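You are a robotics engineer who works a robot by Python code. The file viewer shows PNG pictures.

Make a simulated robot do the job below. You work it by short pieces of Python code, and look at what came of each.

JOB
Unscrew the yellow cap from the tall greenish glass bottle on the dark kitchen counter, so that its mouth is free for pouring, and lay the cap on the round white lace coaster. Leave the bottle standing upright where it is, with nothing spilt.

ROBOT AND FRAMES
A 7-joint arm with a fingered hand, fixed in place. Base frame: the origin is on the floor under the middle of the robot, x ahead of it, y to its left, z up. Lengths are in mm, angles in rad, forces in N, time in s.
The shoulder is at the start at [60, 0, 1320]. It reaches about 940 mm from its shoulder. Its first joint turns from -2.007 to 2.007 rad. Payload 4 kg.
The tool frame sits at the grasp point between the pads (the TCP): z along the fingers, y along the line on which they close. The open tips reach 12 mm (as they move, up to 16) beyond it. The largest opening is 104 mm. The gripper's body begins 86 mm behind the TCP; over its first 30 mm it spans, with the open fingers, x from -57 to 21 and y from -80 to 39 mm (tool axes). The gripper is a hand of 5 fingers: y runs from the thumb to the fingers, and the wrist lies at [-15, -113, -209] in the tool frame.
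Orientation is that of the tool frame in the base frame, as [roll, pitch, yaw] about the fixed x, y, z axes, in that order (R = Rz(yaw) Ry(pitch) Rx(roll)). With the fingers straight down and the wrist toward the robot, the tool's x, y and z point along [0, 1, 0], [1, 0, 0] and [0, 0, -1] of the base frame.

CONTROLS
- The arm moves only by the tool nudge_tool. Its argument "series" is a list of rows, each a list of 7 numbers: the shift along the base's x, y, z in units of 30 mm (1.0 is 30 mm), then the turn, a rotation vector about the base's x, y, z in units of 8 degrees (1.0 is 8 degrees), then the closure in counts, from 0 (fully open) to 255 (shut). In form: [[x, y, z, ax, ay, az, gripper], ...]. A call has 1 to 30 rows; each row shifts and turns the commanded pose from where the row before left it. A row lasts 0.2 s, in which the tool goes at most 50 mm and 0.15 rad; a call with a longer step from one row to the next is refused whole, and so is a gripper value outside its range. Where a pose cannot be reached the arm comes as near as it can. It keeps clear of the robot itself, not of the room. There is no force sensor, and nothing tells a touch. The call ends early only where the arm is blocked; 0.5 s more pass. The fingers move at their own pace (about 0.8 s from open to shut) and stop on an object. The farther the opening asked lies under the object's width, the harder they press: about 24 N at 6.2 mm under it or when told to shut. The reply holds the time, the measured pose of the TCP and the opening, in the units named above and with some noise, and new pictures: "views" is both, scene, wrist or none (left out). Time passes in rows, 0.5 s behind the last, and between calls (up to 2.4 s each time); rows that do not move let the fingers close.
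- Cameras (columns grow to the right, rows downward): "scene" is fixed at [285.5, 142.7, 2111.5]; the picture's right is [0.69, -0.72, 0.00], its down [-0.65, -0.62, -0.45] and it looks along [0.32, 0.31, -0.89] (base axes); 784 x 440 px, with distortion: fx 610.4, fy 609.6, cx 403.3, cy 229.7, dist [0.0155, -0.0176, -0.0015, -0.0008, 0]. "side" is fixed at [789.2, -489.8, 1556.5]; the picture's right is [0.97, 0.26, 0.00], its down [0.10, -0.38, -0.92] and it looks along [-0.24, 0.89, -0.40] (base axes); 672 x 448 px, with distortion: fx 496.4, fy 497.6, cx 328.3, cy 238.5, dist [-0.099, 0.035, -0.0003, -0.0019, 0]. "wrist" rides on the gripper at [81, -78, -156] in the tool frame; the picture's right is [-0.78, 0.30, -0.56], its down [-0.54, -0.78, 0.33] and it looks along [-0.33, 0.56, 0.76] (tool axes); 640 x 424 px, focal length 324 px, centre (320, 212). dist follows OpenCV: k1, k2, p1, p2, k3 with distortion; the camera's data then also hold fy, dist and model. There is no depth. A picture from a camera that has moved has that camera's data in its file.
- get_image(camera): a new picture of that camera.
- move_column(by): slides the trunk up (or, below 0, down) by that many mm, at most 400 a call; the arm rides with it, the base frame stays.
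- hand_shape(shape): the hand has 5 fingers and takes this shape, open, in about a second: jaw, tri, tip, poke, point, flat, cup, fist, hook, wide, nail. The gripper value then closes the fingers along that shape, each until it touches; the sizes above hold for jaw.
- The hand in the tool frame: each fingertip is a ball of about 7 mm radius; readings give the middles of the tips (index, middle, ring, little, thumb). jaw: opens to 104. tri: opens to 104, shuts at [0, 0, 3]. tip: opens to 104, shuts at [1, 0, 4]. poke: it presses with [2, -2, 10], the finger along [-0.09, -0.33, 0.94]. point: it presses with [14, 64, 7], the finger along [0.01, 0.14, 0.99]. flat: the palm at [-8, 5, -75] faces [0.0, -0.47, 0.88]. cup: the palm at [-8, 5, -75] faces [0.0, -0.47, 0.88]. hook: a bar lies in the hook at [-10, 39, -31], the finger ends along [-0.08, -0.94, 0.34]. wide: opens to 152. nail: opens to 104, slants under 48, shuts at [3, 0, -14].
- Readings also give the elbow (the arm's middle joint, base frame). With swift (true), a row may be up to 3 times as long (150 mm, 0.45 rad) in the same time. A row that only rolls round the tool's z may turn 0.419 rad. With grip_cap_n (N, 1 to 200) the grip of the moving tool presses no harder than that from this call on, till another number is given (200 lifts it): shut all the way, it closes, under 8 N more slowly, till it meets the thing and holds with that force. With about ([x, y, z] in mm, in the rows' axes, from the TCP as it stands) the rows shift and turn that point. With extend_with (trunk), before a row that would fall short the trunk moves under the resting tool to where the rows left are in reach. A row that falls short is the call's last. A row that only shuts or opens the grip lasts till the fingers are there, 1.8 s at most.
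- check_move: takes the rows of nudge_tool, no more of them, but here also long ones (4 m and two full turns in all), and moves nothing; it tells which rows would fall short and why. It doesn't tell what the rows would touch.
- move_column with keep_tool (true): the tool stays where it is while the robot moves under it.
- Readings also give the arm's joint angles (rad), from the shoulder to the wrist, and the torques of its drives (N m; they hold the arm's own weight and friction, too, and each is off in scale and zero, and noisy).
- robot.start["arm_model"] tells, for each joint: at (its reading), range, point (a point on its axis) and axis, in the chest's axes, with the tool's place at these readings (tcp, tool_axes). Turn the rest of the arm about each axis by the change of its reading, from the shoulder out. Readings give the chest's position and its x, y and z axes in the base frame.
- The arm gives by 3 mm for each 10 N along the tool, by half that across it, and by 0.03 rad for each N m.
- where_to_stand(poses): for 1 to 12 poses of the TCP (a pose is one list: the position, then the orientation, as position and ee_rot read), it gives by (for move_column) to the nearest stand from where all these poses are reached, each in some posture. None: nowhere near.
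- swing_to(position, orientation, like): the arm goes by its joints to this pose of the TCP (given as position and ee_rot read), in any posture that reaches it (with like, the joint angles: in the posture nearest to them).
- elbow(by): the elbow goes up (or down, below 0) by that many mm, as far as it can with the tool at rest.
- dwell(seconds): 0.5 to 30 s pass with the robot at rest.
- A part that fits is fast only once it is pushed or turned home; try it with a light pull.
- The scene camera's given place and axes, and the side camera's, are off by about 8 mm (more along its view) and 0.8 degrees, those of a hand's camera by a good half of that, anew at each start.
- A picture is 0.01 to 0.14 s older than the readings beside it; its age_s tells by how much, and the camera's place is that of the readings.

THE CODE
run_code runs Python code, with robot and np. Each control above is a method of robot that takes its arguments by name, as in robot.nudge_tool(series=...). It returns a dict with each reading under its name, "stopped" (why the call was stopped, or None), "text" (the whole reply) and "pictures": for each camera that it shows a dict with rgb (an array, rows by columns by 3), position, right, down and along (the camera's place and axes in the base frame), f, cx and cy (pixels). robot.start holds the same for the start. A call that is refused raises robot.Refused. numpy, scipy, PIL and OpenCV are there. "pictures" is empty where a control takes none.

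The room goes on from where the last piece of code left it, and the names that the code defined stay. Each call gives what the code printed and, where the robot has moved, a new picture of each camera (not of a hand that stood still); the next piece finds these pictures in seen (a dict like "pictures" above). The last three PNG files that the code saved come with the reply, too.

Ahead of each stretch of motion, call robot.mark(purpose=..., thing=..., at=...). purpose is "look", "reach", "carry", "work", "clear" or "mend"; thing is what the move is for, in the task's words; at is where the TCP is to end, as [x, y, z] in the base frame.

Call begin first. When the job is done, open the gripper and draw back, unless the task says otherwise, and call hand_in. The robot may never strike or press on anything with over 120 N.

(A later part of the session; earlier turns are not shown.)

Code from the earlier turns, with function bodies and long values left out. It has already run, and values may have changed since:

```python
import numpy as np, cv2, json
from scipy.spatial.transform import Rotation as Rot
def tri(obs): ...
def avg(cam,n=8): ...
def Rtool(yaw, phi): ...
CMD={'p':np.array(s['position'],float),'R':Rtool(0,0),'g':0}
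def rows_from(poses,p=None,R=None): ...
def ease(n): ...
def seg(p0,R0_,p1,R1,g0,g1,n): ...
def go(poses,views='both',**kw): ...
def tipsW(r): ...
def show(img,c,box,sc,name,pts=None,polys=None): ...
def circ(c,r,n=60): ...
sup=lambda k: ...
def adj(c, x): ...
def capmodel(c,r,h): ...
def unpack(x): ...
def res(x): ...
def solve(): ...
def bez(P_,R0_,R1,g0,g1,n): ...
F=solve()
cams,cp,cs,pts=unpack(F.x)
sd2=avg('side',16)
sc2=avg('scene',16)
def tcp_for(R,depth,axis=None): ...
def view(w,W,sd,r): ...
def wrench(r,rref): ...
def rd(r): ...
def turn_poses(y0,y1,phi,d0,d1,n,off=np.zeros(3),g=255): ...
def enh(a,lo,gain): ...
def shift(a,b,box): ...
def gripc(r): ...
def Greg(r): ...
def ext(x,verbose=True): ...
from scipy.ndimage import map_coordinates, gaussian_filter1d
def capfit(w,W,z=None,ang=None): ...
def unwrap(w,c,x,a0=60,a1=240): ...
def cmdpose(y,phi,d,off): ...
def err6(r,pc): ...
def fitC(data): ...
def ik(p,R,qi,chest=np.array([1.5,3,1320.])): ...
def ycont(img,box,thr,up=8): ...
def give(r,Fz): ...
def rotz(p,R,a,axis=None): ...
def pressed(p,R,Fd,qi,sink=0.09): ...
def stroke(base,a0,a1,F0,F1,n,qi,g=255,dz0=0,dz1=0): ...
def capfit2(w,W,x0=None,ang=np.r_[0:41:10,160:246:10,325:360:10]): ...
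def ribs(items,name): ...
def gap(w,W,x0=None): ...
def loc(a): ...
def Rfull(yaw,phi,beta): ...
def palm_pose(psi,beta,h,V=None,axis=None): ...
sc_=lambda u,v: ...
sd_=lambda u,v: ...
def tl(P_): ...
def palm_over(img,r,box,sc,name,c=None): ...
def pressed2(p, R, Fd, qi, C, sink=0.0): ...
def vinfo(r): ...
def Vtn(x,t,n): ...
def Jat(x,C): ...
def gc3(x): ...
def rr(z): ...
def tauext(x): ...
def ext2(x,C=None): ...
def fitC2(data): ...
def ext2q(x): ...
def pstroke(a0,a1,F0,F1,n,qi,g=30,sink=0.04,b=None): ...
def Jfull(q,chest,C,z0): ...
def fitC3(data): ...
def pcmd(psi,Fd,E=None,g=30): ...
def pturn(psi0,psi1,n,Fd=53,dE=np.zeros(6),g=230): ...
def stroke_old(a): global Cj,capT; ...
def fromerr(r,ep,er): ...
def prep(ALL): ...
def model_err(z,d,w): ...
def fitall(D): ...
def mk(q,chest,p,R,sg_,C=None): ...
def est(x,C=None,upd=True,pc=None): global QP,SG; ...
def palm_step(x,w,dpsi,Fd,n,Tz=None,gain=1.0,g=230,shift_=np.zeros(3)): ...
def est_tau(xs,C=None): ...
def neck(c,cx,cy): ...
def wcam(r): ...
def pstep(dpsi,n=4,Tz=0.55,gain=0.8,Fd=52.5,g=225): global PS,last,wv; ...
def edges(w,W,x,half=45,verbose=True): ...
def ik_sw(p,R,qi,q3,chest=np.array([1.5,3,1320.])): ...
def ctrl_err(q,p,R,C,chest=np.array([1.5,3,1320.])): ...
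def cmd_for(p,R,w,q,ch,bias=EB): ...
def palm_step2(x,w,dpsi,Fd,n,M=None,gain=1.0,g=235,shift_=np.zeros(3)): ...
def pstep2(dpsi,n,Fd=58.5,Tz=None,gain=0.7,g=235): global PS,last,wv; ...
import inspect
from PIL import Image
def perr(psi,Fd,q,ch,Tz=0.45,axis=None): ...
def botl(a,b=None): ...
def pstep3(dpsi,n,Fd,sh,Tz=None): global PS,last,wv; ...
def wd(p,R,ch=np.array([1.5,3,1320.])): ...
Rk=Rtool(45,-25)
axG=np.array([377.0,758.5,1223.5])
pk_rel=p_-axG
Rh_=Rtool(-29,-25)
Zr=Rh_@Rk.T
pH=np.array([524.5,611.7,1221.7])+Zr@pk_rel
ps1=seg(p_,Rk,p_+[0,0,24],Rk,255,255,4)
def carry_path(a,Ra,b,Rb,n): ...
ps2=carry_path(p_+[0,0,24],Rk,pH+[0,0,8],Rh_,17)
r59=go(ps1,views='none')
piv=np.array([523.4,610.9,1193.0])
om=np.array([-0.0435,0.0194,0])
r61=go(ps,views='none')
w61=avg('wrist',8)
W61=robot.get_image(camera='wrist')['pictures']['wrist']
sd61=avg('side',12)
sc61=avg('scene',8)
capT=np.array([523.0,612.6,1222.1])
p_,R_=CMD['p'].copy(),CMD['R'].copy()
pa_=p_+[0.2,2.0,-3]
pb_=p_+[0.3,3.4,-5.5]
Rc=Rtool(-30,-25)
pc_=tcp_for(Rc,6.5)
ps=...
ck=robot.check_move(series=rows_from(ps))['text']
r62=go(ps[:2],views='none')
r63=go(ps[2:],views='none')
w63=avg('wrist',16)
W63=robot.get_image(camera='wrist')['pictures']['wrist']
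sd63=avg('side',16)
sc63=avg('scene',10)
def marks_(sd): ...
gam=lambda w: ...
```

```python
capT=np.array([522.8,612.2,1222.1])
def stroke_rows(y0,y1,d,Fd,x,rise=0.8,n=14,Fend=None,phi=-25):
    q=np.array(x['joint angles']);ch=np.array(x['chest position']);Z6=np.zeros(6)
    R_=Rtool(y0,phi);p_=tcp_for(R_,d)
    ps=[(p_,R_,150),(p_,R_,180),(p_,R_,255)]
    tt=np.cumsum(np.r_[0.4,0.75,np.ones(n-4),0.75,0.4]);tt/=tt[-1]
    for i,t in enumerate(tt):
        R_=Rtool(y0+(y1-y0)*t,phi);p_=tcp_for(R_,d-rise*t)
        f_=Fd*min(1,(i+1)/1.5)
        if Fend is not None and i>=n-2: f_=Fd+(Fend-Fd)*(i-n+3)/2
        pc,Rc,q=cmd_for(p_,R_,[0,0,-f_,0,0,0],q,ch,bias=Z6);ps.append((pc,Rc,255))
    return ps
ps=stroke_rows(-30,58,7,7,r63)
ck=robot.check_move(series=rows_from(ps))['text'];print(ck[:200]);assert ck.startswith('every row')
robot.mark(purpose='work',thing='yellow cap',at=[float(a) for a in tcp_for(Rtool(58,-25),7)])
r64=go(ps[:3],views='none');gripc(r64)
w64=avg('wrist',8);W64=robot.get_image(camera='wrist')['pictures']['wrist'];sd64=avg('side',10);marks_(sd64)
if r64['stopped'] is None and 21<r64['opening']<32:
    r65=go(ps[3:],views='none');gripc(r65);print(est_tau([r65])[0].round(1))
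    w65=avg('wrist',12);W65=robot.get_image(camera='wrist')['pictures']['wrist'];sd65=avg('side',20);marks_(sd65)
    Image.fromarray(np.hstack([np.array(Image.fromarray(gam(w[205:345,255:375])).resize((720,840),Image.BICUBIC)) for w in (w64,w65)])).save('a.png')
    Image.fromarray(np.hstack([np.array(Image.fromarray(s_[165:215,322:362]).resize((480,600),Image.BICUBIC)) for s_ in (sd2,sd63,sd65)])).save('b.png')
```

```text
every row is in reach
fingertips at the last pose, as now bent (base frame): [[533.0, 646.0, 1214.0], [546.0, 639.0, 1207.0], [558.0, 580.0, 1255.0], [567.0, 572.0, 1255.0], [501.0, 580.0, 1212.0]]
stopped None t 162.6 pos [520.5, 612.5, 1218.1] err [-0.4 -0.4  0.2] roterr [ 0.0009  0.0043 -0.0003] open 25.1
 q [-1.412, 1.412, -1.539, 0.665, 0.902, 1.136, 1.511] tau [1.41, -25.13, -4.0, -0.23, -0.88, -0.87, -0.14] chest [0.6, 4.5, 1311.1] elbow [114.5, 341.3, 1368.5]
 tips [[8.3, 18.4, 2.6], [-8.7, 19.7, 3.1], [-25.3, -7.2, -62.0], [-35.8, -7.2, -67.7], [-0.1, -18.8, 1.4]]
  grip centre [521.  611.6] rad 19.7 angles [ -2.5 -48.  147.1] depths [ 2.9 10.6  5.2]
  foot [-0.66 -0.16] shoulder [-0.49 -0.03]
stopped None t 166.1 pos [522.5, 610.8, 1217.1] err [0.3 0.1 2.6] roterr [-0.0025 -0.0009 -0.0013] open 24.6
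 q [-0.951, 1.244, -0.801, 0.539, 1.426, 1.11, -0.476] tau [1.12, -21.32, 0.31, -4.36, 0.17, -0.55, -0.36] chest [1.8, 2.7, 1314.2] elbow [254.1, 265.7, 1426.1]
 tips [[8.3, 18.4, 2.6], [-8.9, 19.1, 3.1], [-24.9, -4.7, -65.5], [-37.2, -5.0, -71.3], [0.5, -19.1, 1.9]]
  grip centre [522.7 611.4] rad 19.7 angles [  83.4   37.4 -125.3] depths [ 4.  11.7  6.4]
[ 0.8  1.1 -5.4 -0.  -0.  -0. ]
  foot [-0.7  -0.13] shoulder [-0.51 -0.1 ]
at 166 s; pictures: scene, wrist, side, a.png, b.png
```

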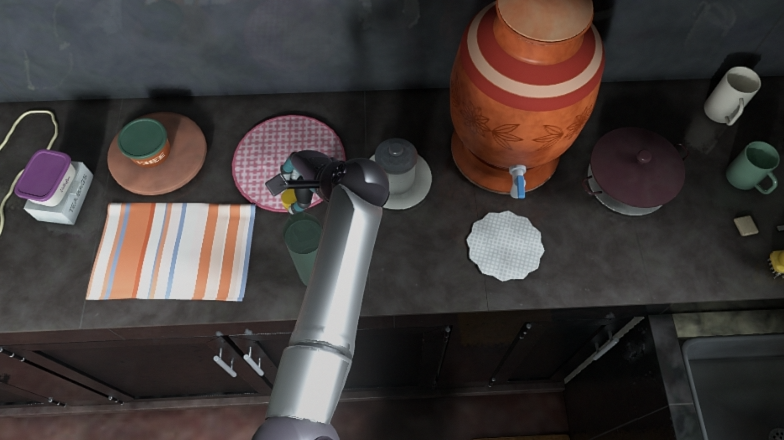

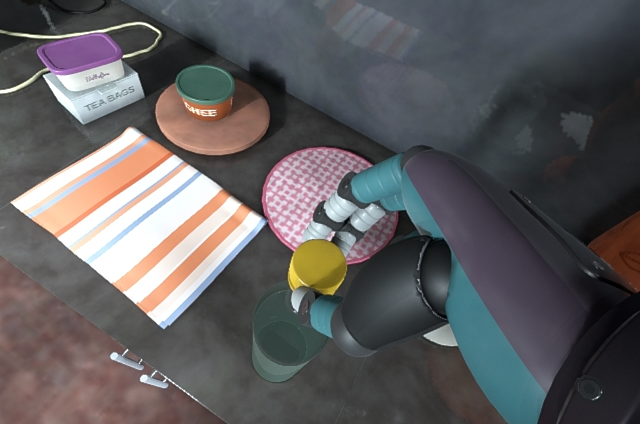

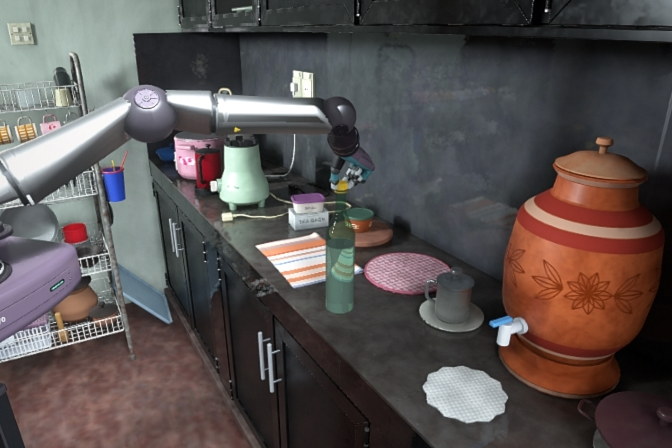

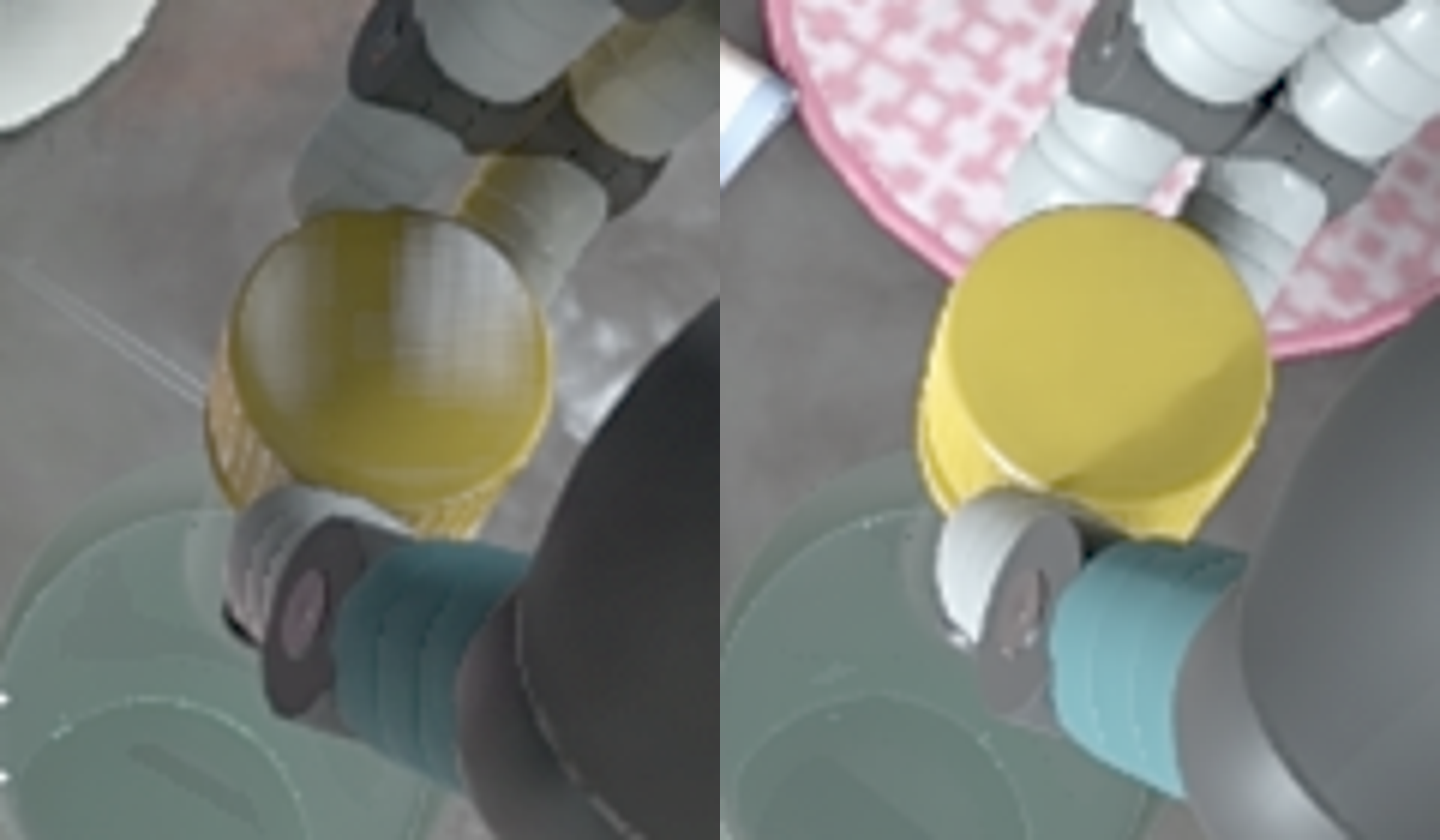

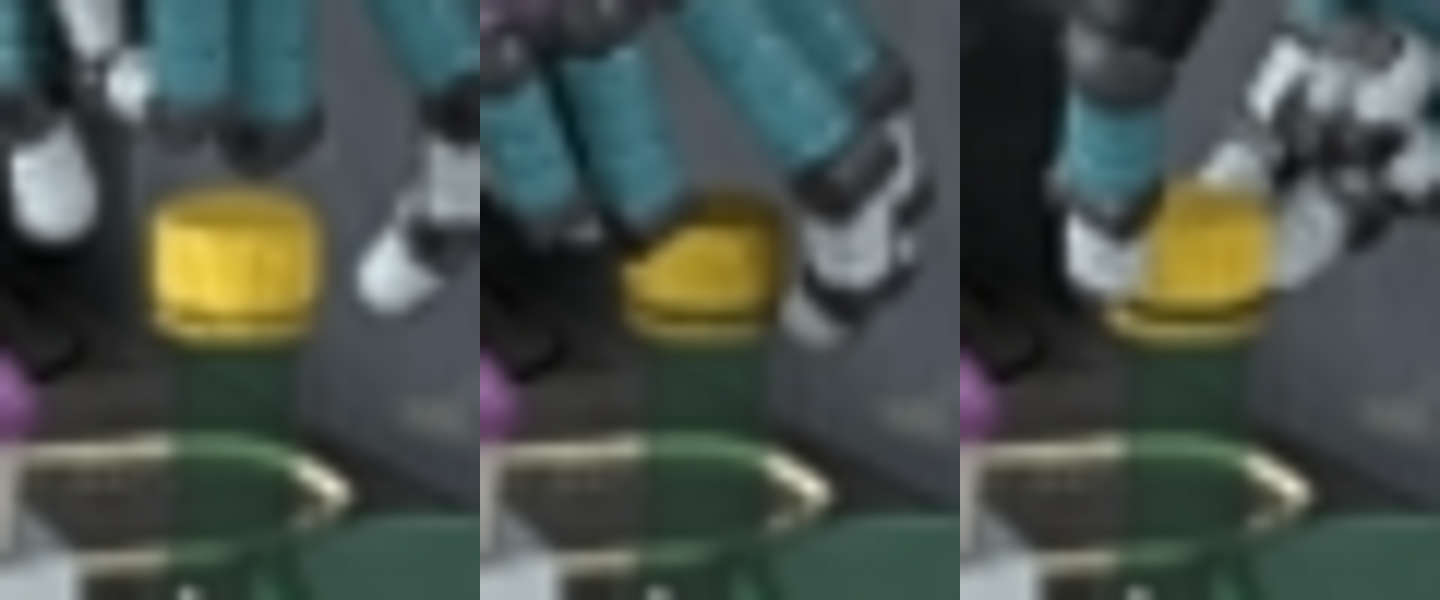

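```python
def sgap(s_,cx,name=''):
    a=s_.astype(float);ys=np.arange(186,197,.05);xs=np.arange(cx-2,cx+2.01,.5)
    X,Y=np.meshgrid(xs,ys);g_=map_coordinates((a[...,0]+a[...,1])/2,[Y,X],order=3).mean(1)
    d=gaussian_filter1d(g_,3,order=1)
    i=np.argmin(d[:120]);j=i+np.argmax(d[i:i+60]);k=j+np.argmin(d[j:j+60])
    print(name,'cap edge %.2f  ring top %.2f  ring bottom %.2f'%(ys[i],ys[j],ys[k]),' span %.2f px'%(ys[k]-ys[i]),g_[::10].round().astype(int))
sgap(sd2,341.3,'start');sgap(sd63,340.6,'before');sgap(sd65,341.0,'after')
```

```text
start cap edge 190.40  ring top 191.50  ring bottom 192.85  span 2.45 px [199 199 200 201 202 203 204 204 192 163 141 145 152 133 100  72  55  50  52  52  51  50]
before cap edge 190.25  ring top 191.55  ring bottom 192.85  span 2.60 px [154 152 150 150 151 154 154 146 126  95  78  92 110 103  82  64  53  51  52  51  50  49]
after cap edge 190.05  ring top 191.50  ring bottom 192.85  span 2.80 px [165 167 169 170 171 174 169 149 118  86  75 101 128 118  90  67  54  50  51  52  51  50]
at 166 s; pictures: none, as the robot has not moved
```

```python
def regrip_rows(y0,y1,d,n=12,phi=-25):
    R_=Rtool(y0,phi);p_=tcp_for(R_,d)
    ps=[(0.4*CMD['p']+0.6*p_,R_,170),(p_,R_,130)]
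    tt=np.cumsum(np.r_[0.45,0.85,np.ones(n-4),0.85,0.45]);tt/=tt[-1]
    for i,t in enumerate(tt):
        R_=Rtool(y0+(y1-y0)*t,phi);ps.append((tcp_for(R_,d),R_,[122,132,150][max(0,i-n+3)]))
    return ps
def cycle(x,Fd=5,Fend=-4,y0=-31,y1=58,d=7.5):
    global capT
    a=regrip_rows(58,y0,d,13);b=stroke_rows(y0,y1,d,Fd,r64,Fend=Fend)[1:]
    ps=a+b
    ck=robot.check_move(series=rows_from(ps))['text'];assert ck.startswith('every row'),ck
    robot.mark(purpose='work',thing='yellow cap',at=[float(v) for v in ps[-1][0]])
    x=go(ps,views='none');capT=capT+[0,0,0.8];gripc(x);print(est_tau([x])[0].round(1))
    s_=avg('side',20);marks_(s_);w_=avg('wrist',8)
    return x,s_,w_
capT=np.array([522.8,612.2,1222.9])
r66,sd66,w66=cycle(r65)
sgap(sd66,341.0,'now')
Image.fromarray(np.hstack([np.array(Image.fromarray(s_[165:215,322:362]).resize((480,600),Image.BICUBIC)) for s_ in (sd65,sd66)])).save('b.png')
```

```text
Traceback (most recent call last):
  File "code88", line 18, in <module>
    r66,sd66,w66=cycle(r65)
                 ~~~~~^^^^^
  File "code88", line 12, in cycle
    ck=robot.check_move(series=rows_from(ps))['text'];assert ck.startswith('every row'),ck
       ~~~~~~~~~~~~~~~~^^^^^^^^^^^^^^^^^^^^^^
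Refused: the rows must be a list of 1 to 30 entries
at 166 s; pictures: none, as the robot has not moved
```

```python
def cycle(x,Fd=5,Fend=-4,y0=-31,y1=58,d=7.5):
    global capT
    a=regrip_rows(58,y0,d,12);b=stroke_rows(y0,y1,d,Fd,r64,Fend=Fend)[1:]
    ps=a+b
    ck=robot.check_move(series=rows_from(ps))['text'];assert ck.startswith('every row'),ck
    robot.mark(purpose='work',thing='yellow cap',at=[float(v) for v in ps[-1][0]])
    x=go(ps,views='none');capT=capT+[0,0,0.8];gripc(x);print(est_tau([x])[0].round(1))
    s_=avg('side',20);marks_(s_);w_=avg('wrist',8)
    return x,s_,w_
r66,sd66,w66=cycle(r65)
sgap(sd66,341.0,'now')
Image.fromarray(np.hstack([np.array(Image.fromarray(s_[165:215,322:362]).resize((480,600),Image.BICUBIC)) for s_ in (sd65,sd66)])).save('b.png')
```

```text
stopped None t 173.2 pos [521.5, 609.5, 1218.8] err [-0.4 -0.6 -2.7] roterr [-0.0046  0.0052 -0.0051] open 23.7
 q [-0.953, 1.222, -0.766, 0.571, 1.398, 1.096, -0.489] tau [1.8, -27.84, 0.29, -6.94, 1.35, -0.73, -0.22] chest [3.2, 2.3, 1313.5] elbow [252.0, 269.1, 1430.2]
 tips [[8.2, 18.4, 3.9], [-10.3, 20.2, 3.8], [-25.4, -4.8, -64.5], [-36.9, -5.6, -69.7], [-0.6, -19.8, 1.8]]
  grip centre [522.9 609.4] rad 20.5 angles [  88.    39.4 -126.5] depths [ 5.  12.8  6.7]
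[ 0.6 -0.1  3.1  0.  -0.   0.1]
  foot [-1.21 -0.04] shoulder [-0.42 -0.02]
now cap edge 189.95  ring top 191.45  ring bottom 192.90  span 2.95 px [152 156 160 163 165 164 155 135 106  81  80 117 151 143 109  78  58  52  52  52  51  50]
at 173 s; pictures: scene, wrist, side, b.png
```

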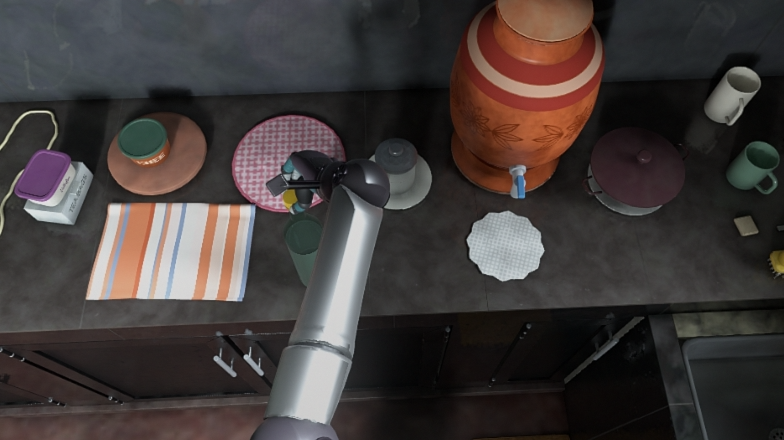

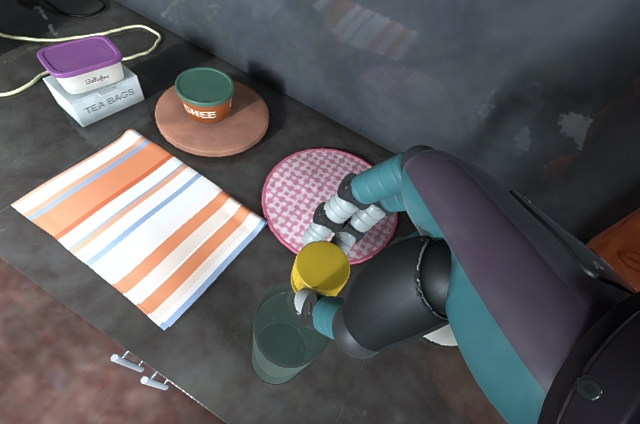

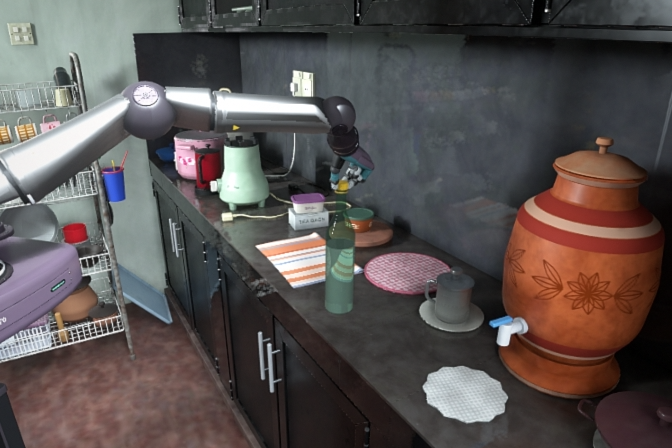

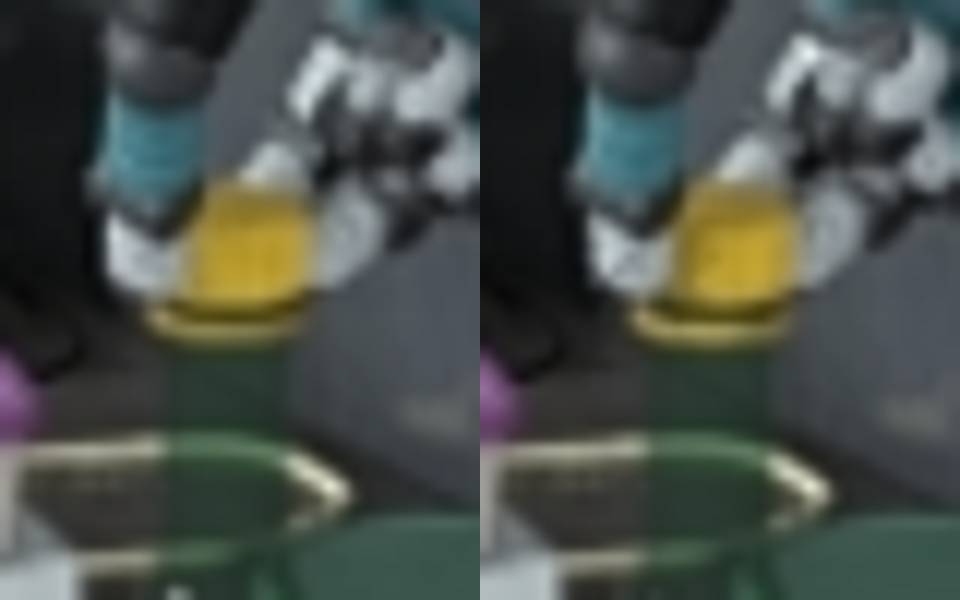

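```python
GC=np.array([-1.3,0.7,2.7]);capT[:2]=[522.3,611.8]
r67,sd67,w67=cycle(r66,Fd=5,Fend=-3.5)
sgap(sd67,340.8,'now')
Image.fromarray(np.hstack([np.array(Image.fromarray(s_[165:215,322:362]).resize((480,600),Image.BICUBIC)) for s_ in (sd65,sd66,sd67)])).save('b.png')
```

```text
stopped None t 181.3 pos [523.1, 610.8, 1221.4] err [ 1.3 -0.2 -0.7] roterr [-0.0041  0.005  -0.0041] open 23.7
 q [-0.946, 1.227, -0.757, 0.557, 1.389, 1.096, -0.483] tau [2.08, -25.34, -0.11, -5.89, 0.76, -0.67, -0.25] chest [2.2, 3.6, 1315.2] elbow [253.5, 266.1, 1433.9]
 tips [[8.7, 16.4, 2.8], [-9.0, 18.8, 3.6], [-24.4, -4.7, -66.4], [-36.6, -5.1, -71.1], [-0.5, -20.2, 1.7]]
  grip centre [524.1 609.6] rad 19.9 angles [  89.9   42.8 -127.3] depths [ 2.  10.3  4.8]
[ 1.  -0.5  0.1 -0.   0.  -0. ]
  foot [-1.22  0.01] shoulder [-0.73 -0.01]
now cap edge 189.35  ring top 191.35  ring bottom 192.85  span 3.50 px [178 178 179 180 177 162 135  97  66  58  79 120 148 134 100  71  55  50  52  52  50  50]
at 181 s; pictures: scene, wrist, side, b.png
```

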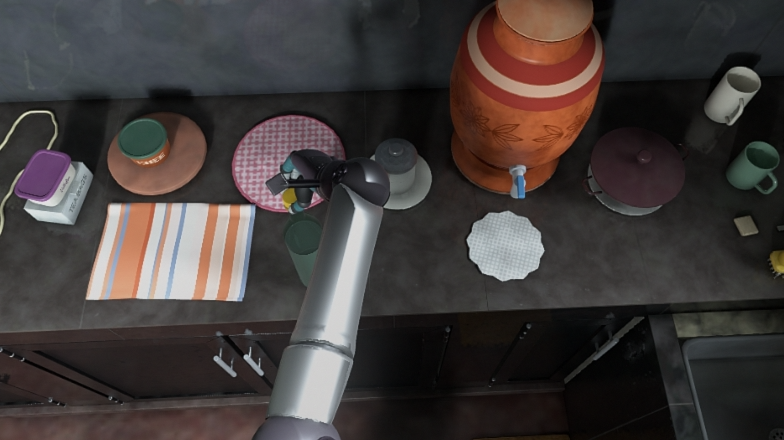

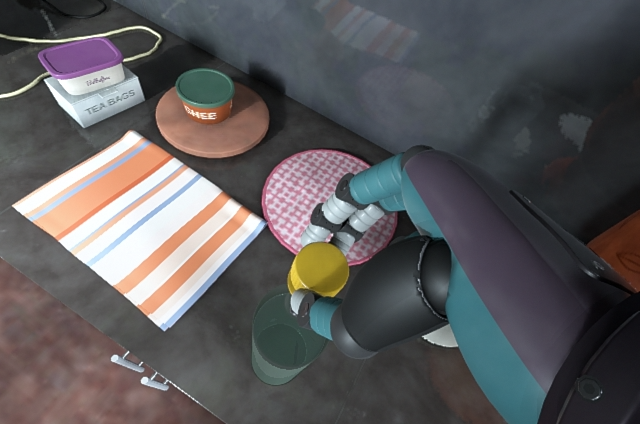

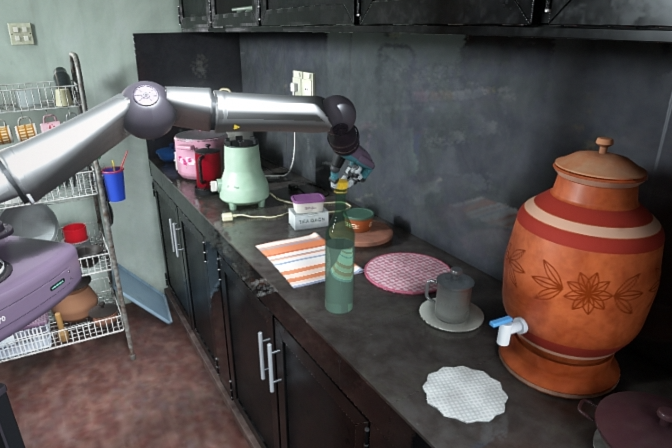

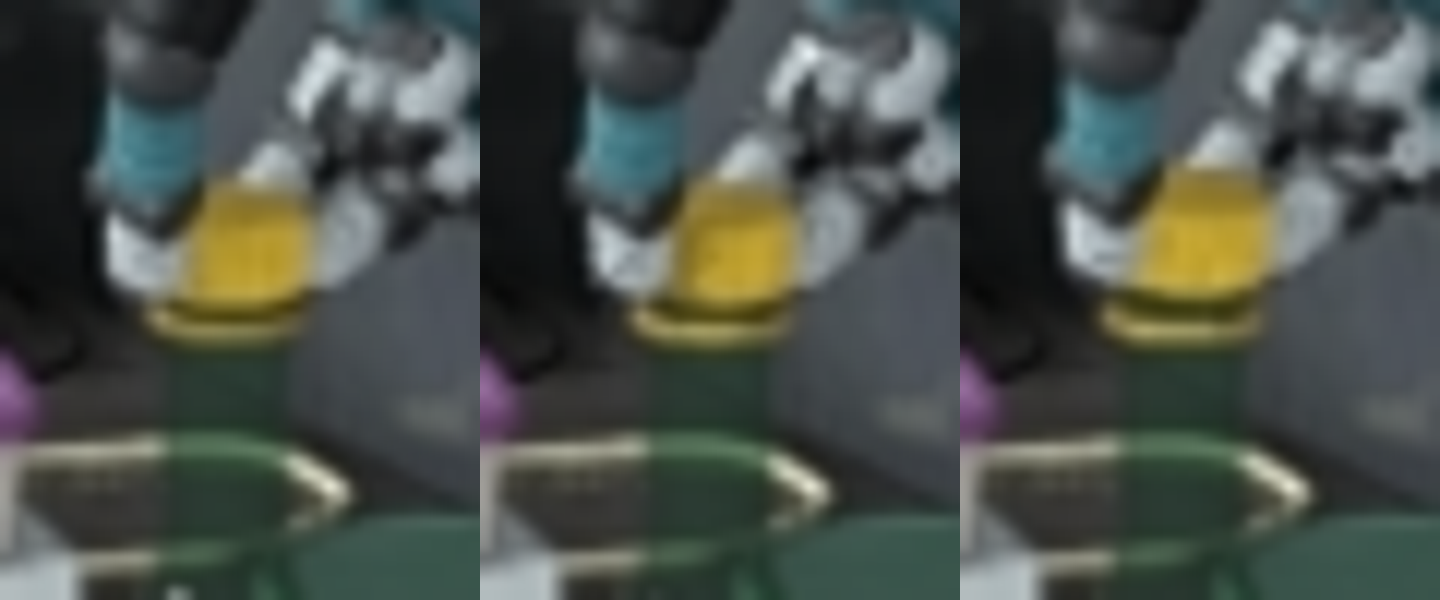

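```python
CO=np.array([853.4,352.2,880.0]);u_=np.r_[CO[:2]-[60,0],0];u_/=np.linalg.norm(u_)
robot.mark(purpose='carry',thing='yellow cap',at=[841.0,347.0,893.0])
p_,R_=CMD['p'].copy(),CMD['R'].copy()
r68=go([(p_+[-0.6,0.5,2.5],R_,255),(p_+[-1,0.8,6],R_,255)],views='none');fz=est_tau([r68])[0];print(fz.round(1))
sd68=avg('side',12);marks_(sd68)
ok=abs(r68['position'][2]-CMD['p'][2])<2 and abs(fz[2])<2.5 and abs(shift(sd2,sd68,(320,292,360,320))[1])<0.4
print('free',ok)
if ok:
    r69=go([(p_+[-1,0.8,h],R_,255) for h in (12,20,28)],views='none');gripc(r69)
    sd69=avg('side',12);marks_(sd69);w69=avg('wrist',12);W69=robot.get_image(camera='wrist')['pictures']['wrist']
    Image.fromarray(np.hstack([np.array(Image.fromarray(s_[155:215,322:362]).resize((480,720),Image.BICUBIC)) for s_ in (sd67,sd68,sd69)])).save('b.png')
    Image.fromarray(np.array(Image.fromarray(w69[205:365,245:375]).resize((780,960),Image.BICUBIC))).save('a.png')
```

```text
stopped None t 182.2 pos [521.2, 611.6, 1227.5] err [ 0.4 -0.2 -0.6] roterr [-0.0031  0.0067 -0.0041] open 22.5
 q [-0.946, 1.22, -0.759, 0.552, 1.382, 1.103, -0.471] tau [1.4, -25.3, -0.34, -5.94, 0.72, -0.77, -0.2] chest [2.3, 3.5, 1315.2] elbow [249.5, 269.1, 1436.3]
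 tips [[8.6, 17.0, 3.9], [-9.5, 19.9, 3.8], [-24.4, -4.7, -66.4], [-36.6, -5.1, -71.1], [-0.6, -19.8, 2.9]]
[ 1.  -0.1 -0.1 -0.1 -0.  -0.1]
  foot [-1.27  0.01] shoulder [-0.93 -0.11]
free True
stopped None t 183.4 pos [521.7, 611.7, 1249.7] err [ 0.9 -0.1 -0.4] roterr [-0.0026  0.0041 -0.004 ] open 23.3
 q [-0.935, 1.201, -0.763, 0.515, 1.361, 1.131, -0.431] tau [1.46, -25.02, 0.28, -5.67, 0.67, -0.56, -0.18] chest [2.5, 3.6, 1315.2] elbow [253.0, 262.8, 1440.0]
 tips [[8.0, 19.3, 3.5], [-9.5, 19.9, 3.8], [-24.4, -4.7, -66.4], [-36.6, -5.1, -71.1], [0.0, -19.7, 2.3]]
  grip centre [521.9 612.4] rad 20.4 angles [  82.5   37.3 -124.5] depths [-25.4 -17.7 -23.2]
  foot [-1.3   0.01] shoulder [-1.02 -0.24]
at 183 s; pictures: scene, wrist, side, b.png, a.png
```

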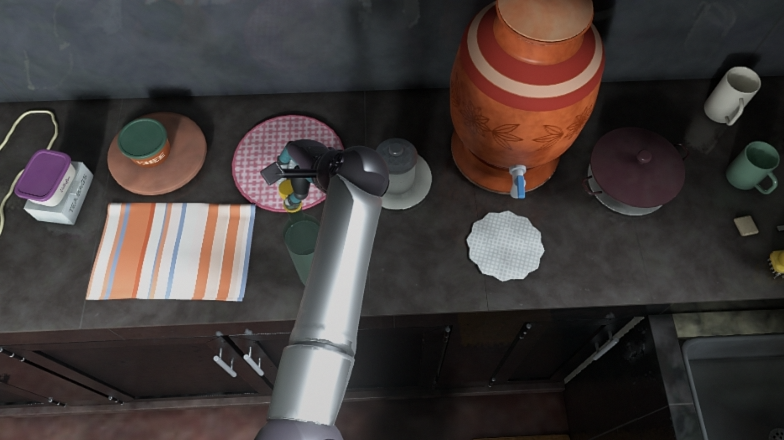

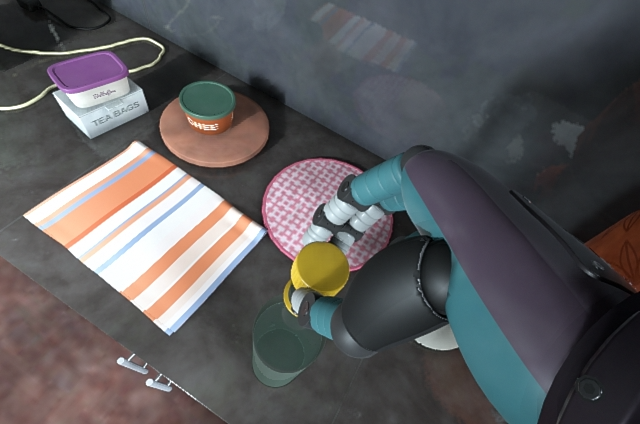

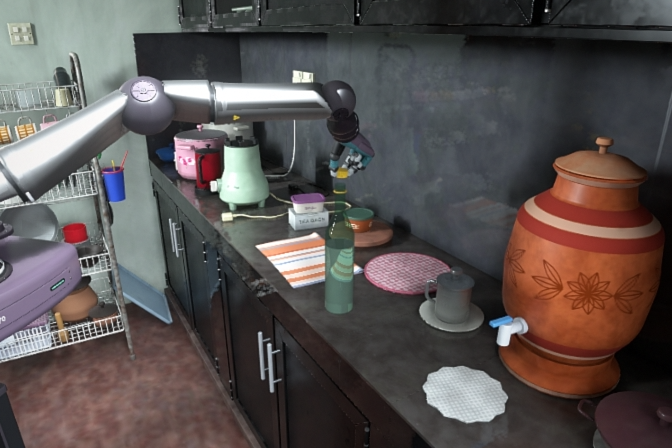

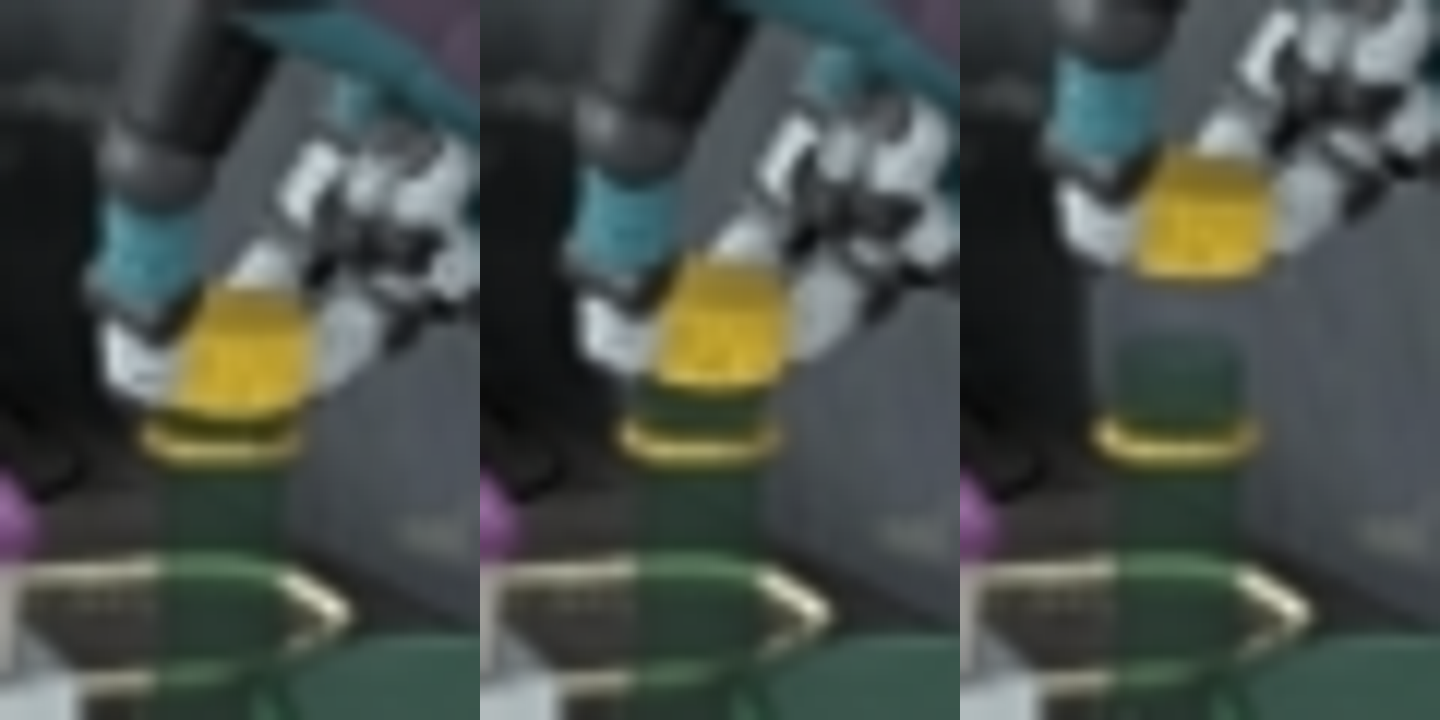

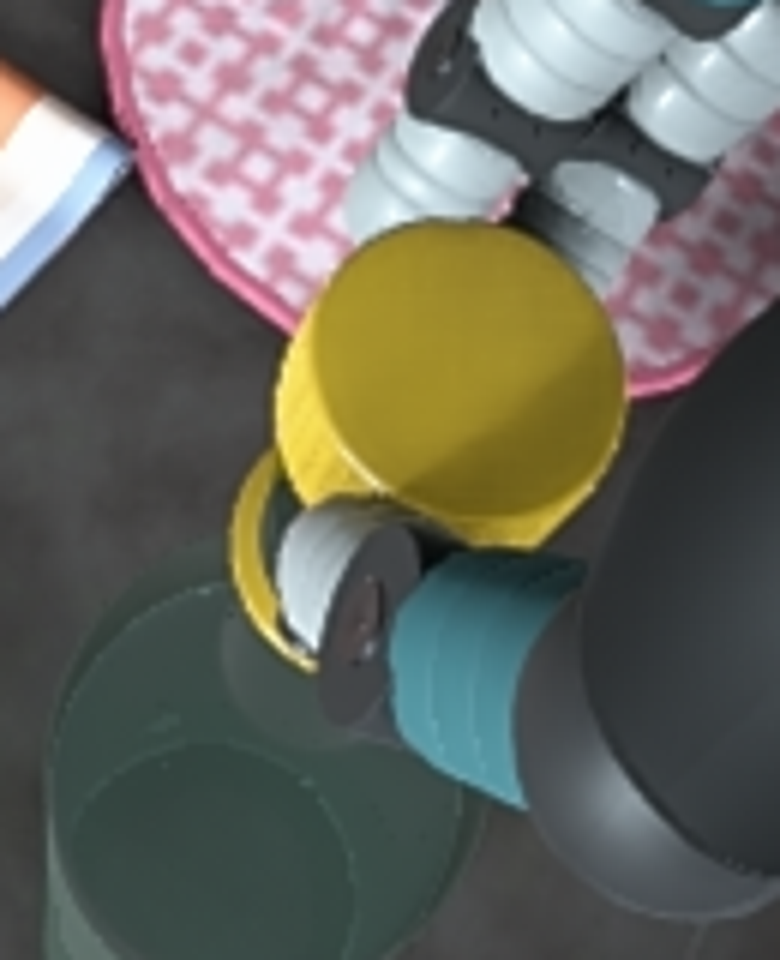

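```python
Rm=Rot.from_euler('xyz',r69['ee_rot']).as_matrix();pm=np.array(r69['position'])
CB=Rm.T@(np.array([522.0,612.0,pm[2]-11.4])-pm);print('cap bottom in tool',CB.round(1))
def place_pose(off,tilt,h,yaw=-18):
    ax=np.cross([0,0,1.],u_)
    R_=Rot.from_rotvec(-ax*np.radians(tilt)).as_matrix()@Rtool(yaw,-25)
    return CO-u_*off+[0,0,h]-R_@CB,R_
ch=np.array(r69['chest position'])
for off,tilt in [(0,7),(0,10),(8,8),(15,7),(20,5)]:
    p_,R_=place_pose(off,tilt,4);wz=(p_+R_@[-15,-113,-209])[2];col=wz-ch[2]
    T_=np.array(r69['fingertips'])@R_.T+p_
    print(off,tilt,'wrist z',wz.round(),'col',col.round(),'wd',wd(p_-[0,0,col],R_,ch).round(),'tip bottoms',(T_[:,2]-7-880).round(1),'cap edge',(4-16*np.sin(np.radians(tilt))).round(1))
    print('   ',robot.check_move(series=rows_from([(np.array([720,380,1230.]),Rtool(0,-25),255),(p_-[0,0,col],R_,255)]))['text'][:260].replace('\n',' | '))
sc69=avg('scene',8)
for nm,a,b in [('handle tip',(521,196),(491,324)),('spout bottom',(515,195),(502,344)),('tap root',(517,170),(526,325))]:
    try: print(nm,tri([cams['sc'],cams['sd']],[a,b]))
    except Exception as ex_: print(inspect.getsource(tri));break
show(sd69,cams['sd'],(410,290,560,430),7,'a.png',polys=[circ(CO,83.5)])
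show(sc69,cams['sc'],(440,140,580,300),6,'b.png',polys=[circ(CO,83.5)])
```

```text
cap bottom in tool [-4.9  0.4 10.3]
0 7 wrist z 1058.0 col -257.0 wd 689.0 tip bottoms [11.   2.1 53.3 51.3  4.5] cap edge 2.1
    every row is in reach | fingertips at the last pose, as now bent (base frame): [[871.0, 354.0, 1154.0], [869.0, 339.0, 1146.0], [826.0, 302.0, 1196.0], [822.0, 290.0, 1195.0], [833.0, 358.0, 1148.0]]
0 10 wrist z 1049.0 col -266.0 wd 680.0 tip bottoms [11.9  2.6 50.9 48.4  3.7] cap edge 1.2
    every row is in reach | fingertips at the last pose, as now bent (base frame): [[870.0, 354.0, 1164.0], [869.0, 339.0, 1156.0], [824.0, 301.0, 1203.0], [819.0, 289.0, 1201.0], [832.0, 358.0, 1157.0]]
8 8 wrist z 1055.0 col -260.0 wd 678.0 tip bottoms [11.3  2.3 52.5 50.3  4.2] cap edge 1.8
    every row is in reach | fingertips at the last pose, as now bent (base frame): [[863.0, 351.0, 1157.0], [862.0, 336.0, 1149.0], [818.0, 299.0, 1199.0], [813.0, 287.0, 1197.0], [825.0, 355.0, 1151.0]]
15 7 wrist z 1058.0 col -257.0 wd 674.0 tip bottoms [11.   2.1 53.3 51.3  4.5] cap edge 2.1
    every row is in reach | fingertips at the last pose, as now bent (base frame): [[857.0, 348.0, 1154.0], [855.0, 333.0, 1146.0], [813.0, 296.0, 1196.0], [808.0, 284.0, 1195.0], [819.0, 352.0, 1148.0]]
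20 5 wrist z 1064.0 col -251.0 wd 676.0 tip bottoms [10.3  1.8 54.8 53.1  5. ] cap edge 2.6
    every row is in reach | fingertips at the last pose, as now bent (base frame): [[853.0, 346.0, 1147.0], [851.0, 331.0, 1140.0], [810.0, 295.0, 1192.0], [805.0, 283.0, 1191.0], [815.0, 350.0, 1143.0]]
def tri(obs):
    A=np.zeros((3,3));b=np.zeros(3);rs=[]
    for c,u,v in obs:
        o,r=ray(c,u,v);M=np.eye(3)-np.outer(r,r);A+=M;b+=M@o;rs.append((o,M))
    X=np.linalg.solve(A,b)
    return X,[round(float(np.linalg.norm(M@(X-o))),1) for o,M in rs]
at 183 s; pictures: scene, wrist, side, a.png, b.png
```

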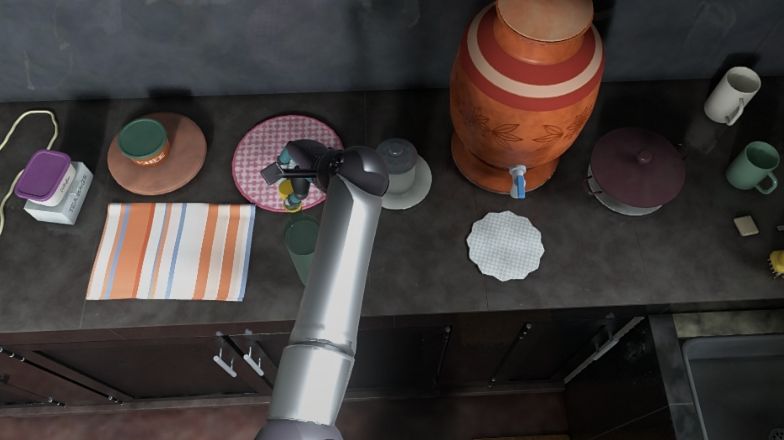

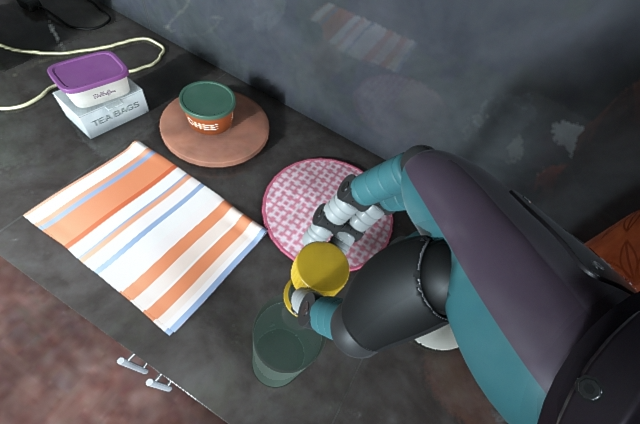

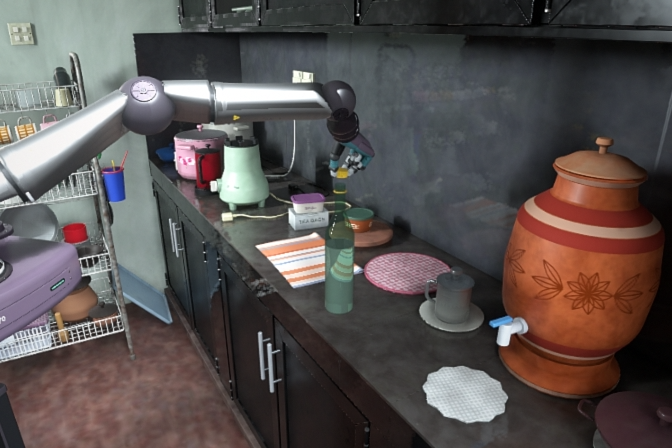

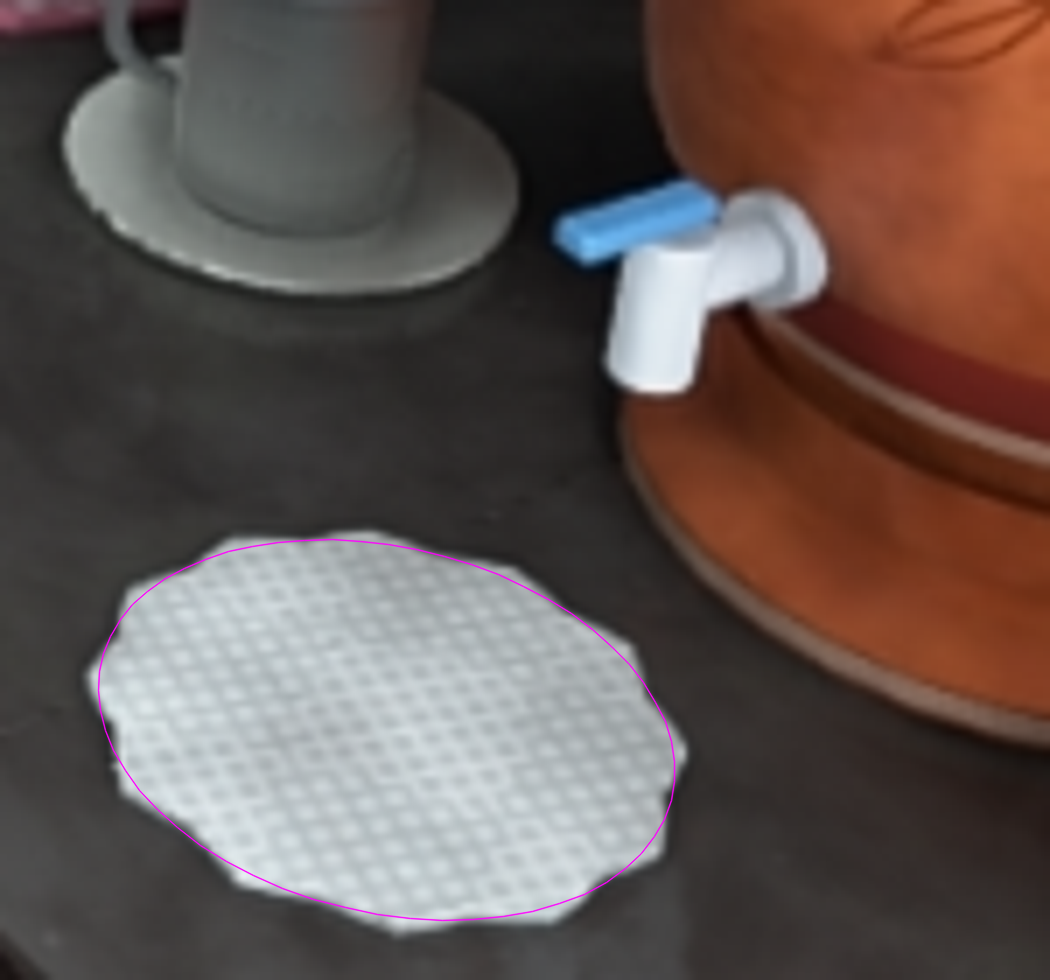

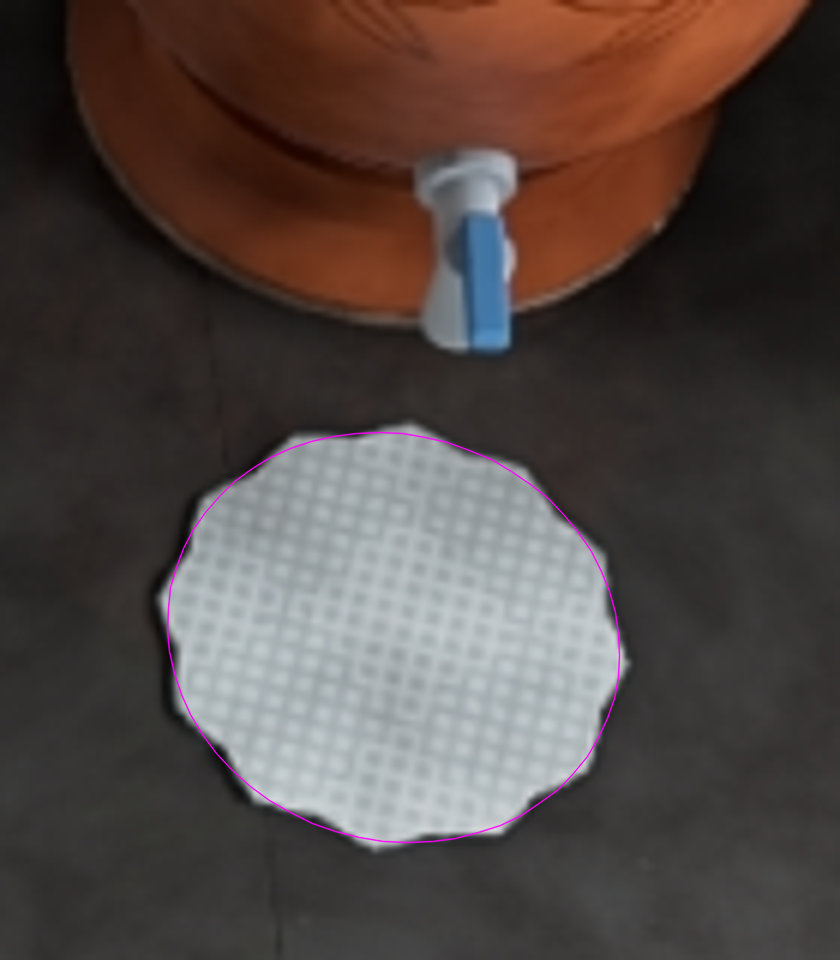

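```python
for nm,a,b in [('handle tip',(521.2,196.5),(491.3,323.8)),('spout bottom',(515.4,193.2),(502.4,343.6)),('tap root',(517.2,169.5),(521,325.3))]:
    X_,e_=tri([(cams['sc'],*a),(cams['sd'],*b)]);print(nm,X_.round(),e_)
COL=-257
ph_,Rh_=place_pose(52,7,55);ph_=ph_-[0,0,COL]
p_,R_=CMD['p'].copy(),CMD['R'].copy();rv=Rot.from_matrix(Rh_@R_.T).as_rotvec();ps=[]
P4=[p_,p_+[55,-75,24],ph_+[-75,45,50],ph_]
for t in ease(15):
    ps.append(((1-t)**3*P4[0]+3*t*(1-t)**2*P4[1]+3*t*t*(1-t)*P4[2]+t**3*P4[3],Rot.from_rotvec(rv*t).as_matrix()@R_,255))
print([(a.round().tolist(),int(wd(a,b,ch))) for a,b,g in ps])
rw=np.array(rows_from(ps));print(np.linalg.norm(rw[:,3:6],axis=1).max()*np.radians(8),np.linalg.norm(rw[:,:3],axis=1).max()*30)
ck=robot.check_move(series=rows_from(ps))['text'];print(ck[:200]);assert ck.startswith('every row')
robot.mark(purpose='carry',thing='yellow cap',at=[float(a) for a in place_pose(8,7,4)[0]])
r70=go(ps,views='none')
if r70['stopped'] is None and 20<r70['opening']<28 and np.linalg.norm(np.array(r70['position'])-ph_)<6:
    r71=robot.move_column(by=COL);CMD['p']=CMD['p']+[0,0,COL];rd(r71);print(r71['stopped'],r71['elbow'])
    w71=avg('wrist',10);W71=robot.get_image(camera='wrist')['pictures']['wrist'];sd71=avg('side',12);sc71=avg('scene',8)
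    Rm=Rot.from_euler('xyz',r71['ee_rot']).as_matrix();cb=np.array(r71['position'])+Rm@CB;print('cap bottom',cb.round(1))
    show(w71,adj(W71,F.x[12:18]),(150,60,470,400),3,'a.png',polys=[circ(CO,83.5),circ(CO,3),circ(cb,16),circ(cb+[0,0,16],16)])
    show(sd71,cams['sd'],(370,270,560,440),6,'b.png',polys=[circ(CO,83.5),circ(cb,16)])
```

```text
handle tip [ 885.  367. 1041.] [0.1, 0.1]
spout bottom [916. 394. 982.] [0.1, 0.1]
tap root [ 948.  420. 1013.] [1.7, 1.7]
[([528.0, 603.0, 1253.0], 669), ([538.0, 590.0, 1255.0], 659), ([551.0, 574.0, 1258.0], 648), ([568.0, 553.0, 1260.0], 637), ([590.0, 529.0, 1260.0], 627), ([614.0, 503.0, 1259.0], 619), ([641.0, 474.0, 1256.0], 613), ([669.0, 446.0, 1252.0], 610), ([697.0, 419.0, 1246.0], 610), ([723.0, 395.0, 1239.0], 613), ([746.0, 374.0, 1231.0], 618), ([766.0, 358.0, 1223.0], 623), ([783.0, 345.0, 1216.0], 629), ([795.0, 337.0, 1209.0], 634), ([804.0, 331.0, 1203.0], 639)]
0.11393222088135607 40.09371953993372
every row is in reach
fingertips at the last pose, as now bent (base frame): [[823.0, 333.0, 1205.0], [821.0, 318.0, 1197.0], [779.0, 281.0, 1247.0], [774.0, 269.0, 1246.0], [785.0, 338.0, 1200.0]]
stopped None t 186.9 pos [804.2, 328.4, 1203.8] err [-0.  -2.4  0.5] roterr [-0.003  -0.0002  0.0039] open 23.7
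 q [-0.794, 1.288, -1.131, 0.84, 1.306, 0.592, 0.382] tau [0.46, -23.74, -3.65, -3.55, 0.08, -1.31, -0.2] chest [2.8, 2.6, 1311.1] elbow [294.8, 241.8, 1409.7]
 tips [[8.0, 19.3, 3.5], [-10.0, 19.0, 2.8], [-24.4, -4.7, -66.4], [-36.6, -5.1, -71.1], [0.9, -19.7, 2.9]]
t 190.8 pos [804.5, 328.8, 947.0] err [ 0.3 -2.   0.7] roterr [-0.003  -0.0002  0.0019] open 23.7
 q [-0.798, 1.304, -1.157, 0.838, 1.34, 0.597, 0.375] tau [0.6, -24.78, -3.22, -3.02, 0.28, -1.31, -0.29] chest [1.9, 2.4, 1059.9]
 tips [[7.4, 16.6, 4.4], [-7.5, 20.2, 3.0], [-24.4, -4.7, -66.4], [-36.6, -5.1, -71.1], [0.5, -20.2, 1.8]]
None [296.0, 239.7, 1152.9]
cap bottom [806.2 329.1 935.7]
at 191 s; pictures: scene, wrist, side, a.png, b.png
```

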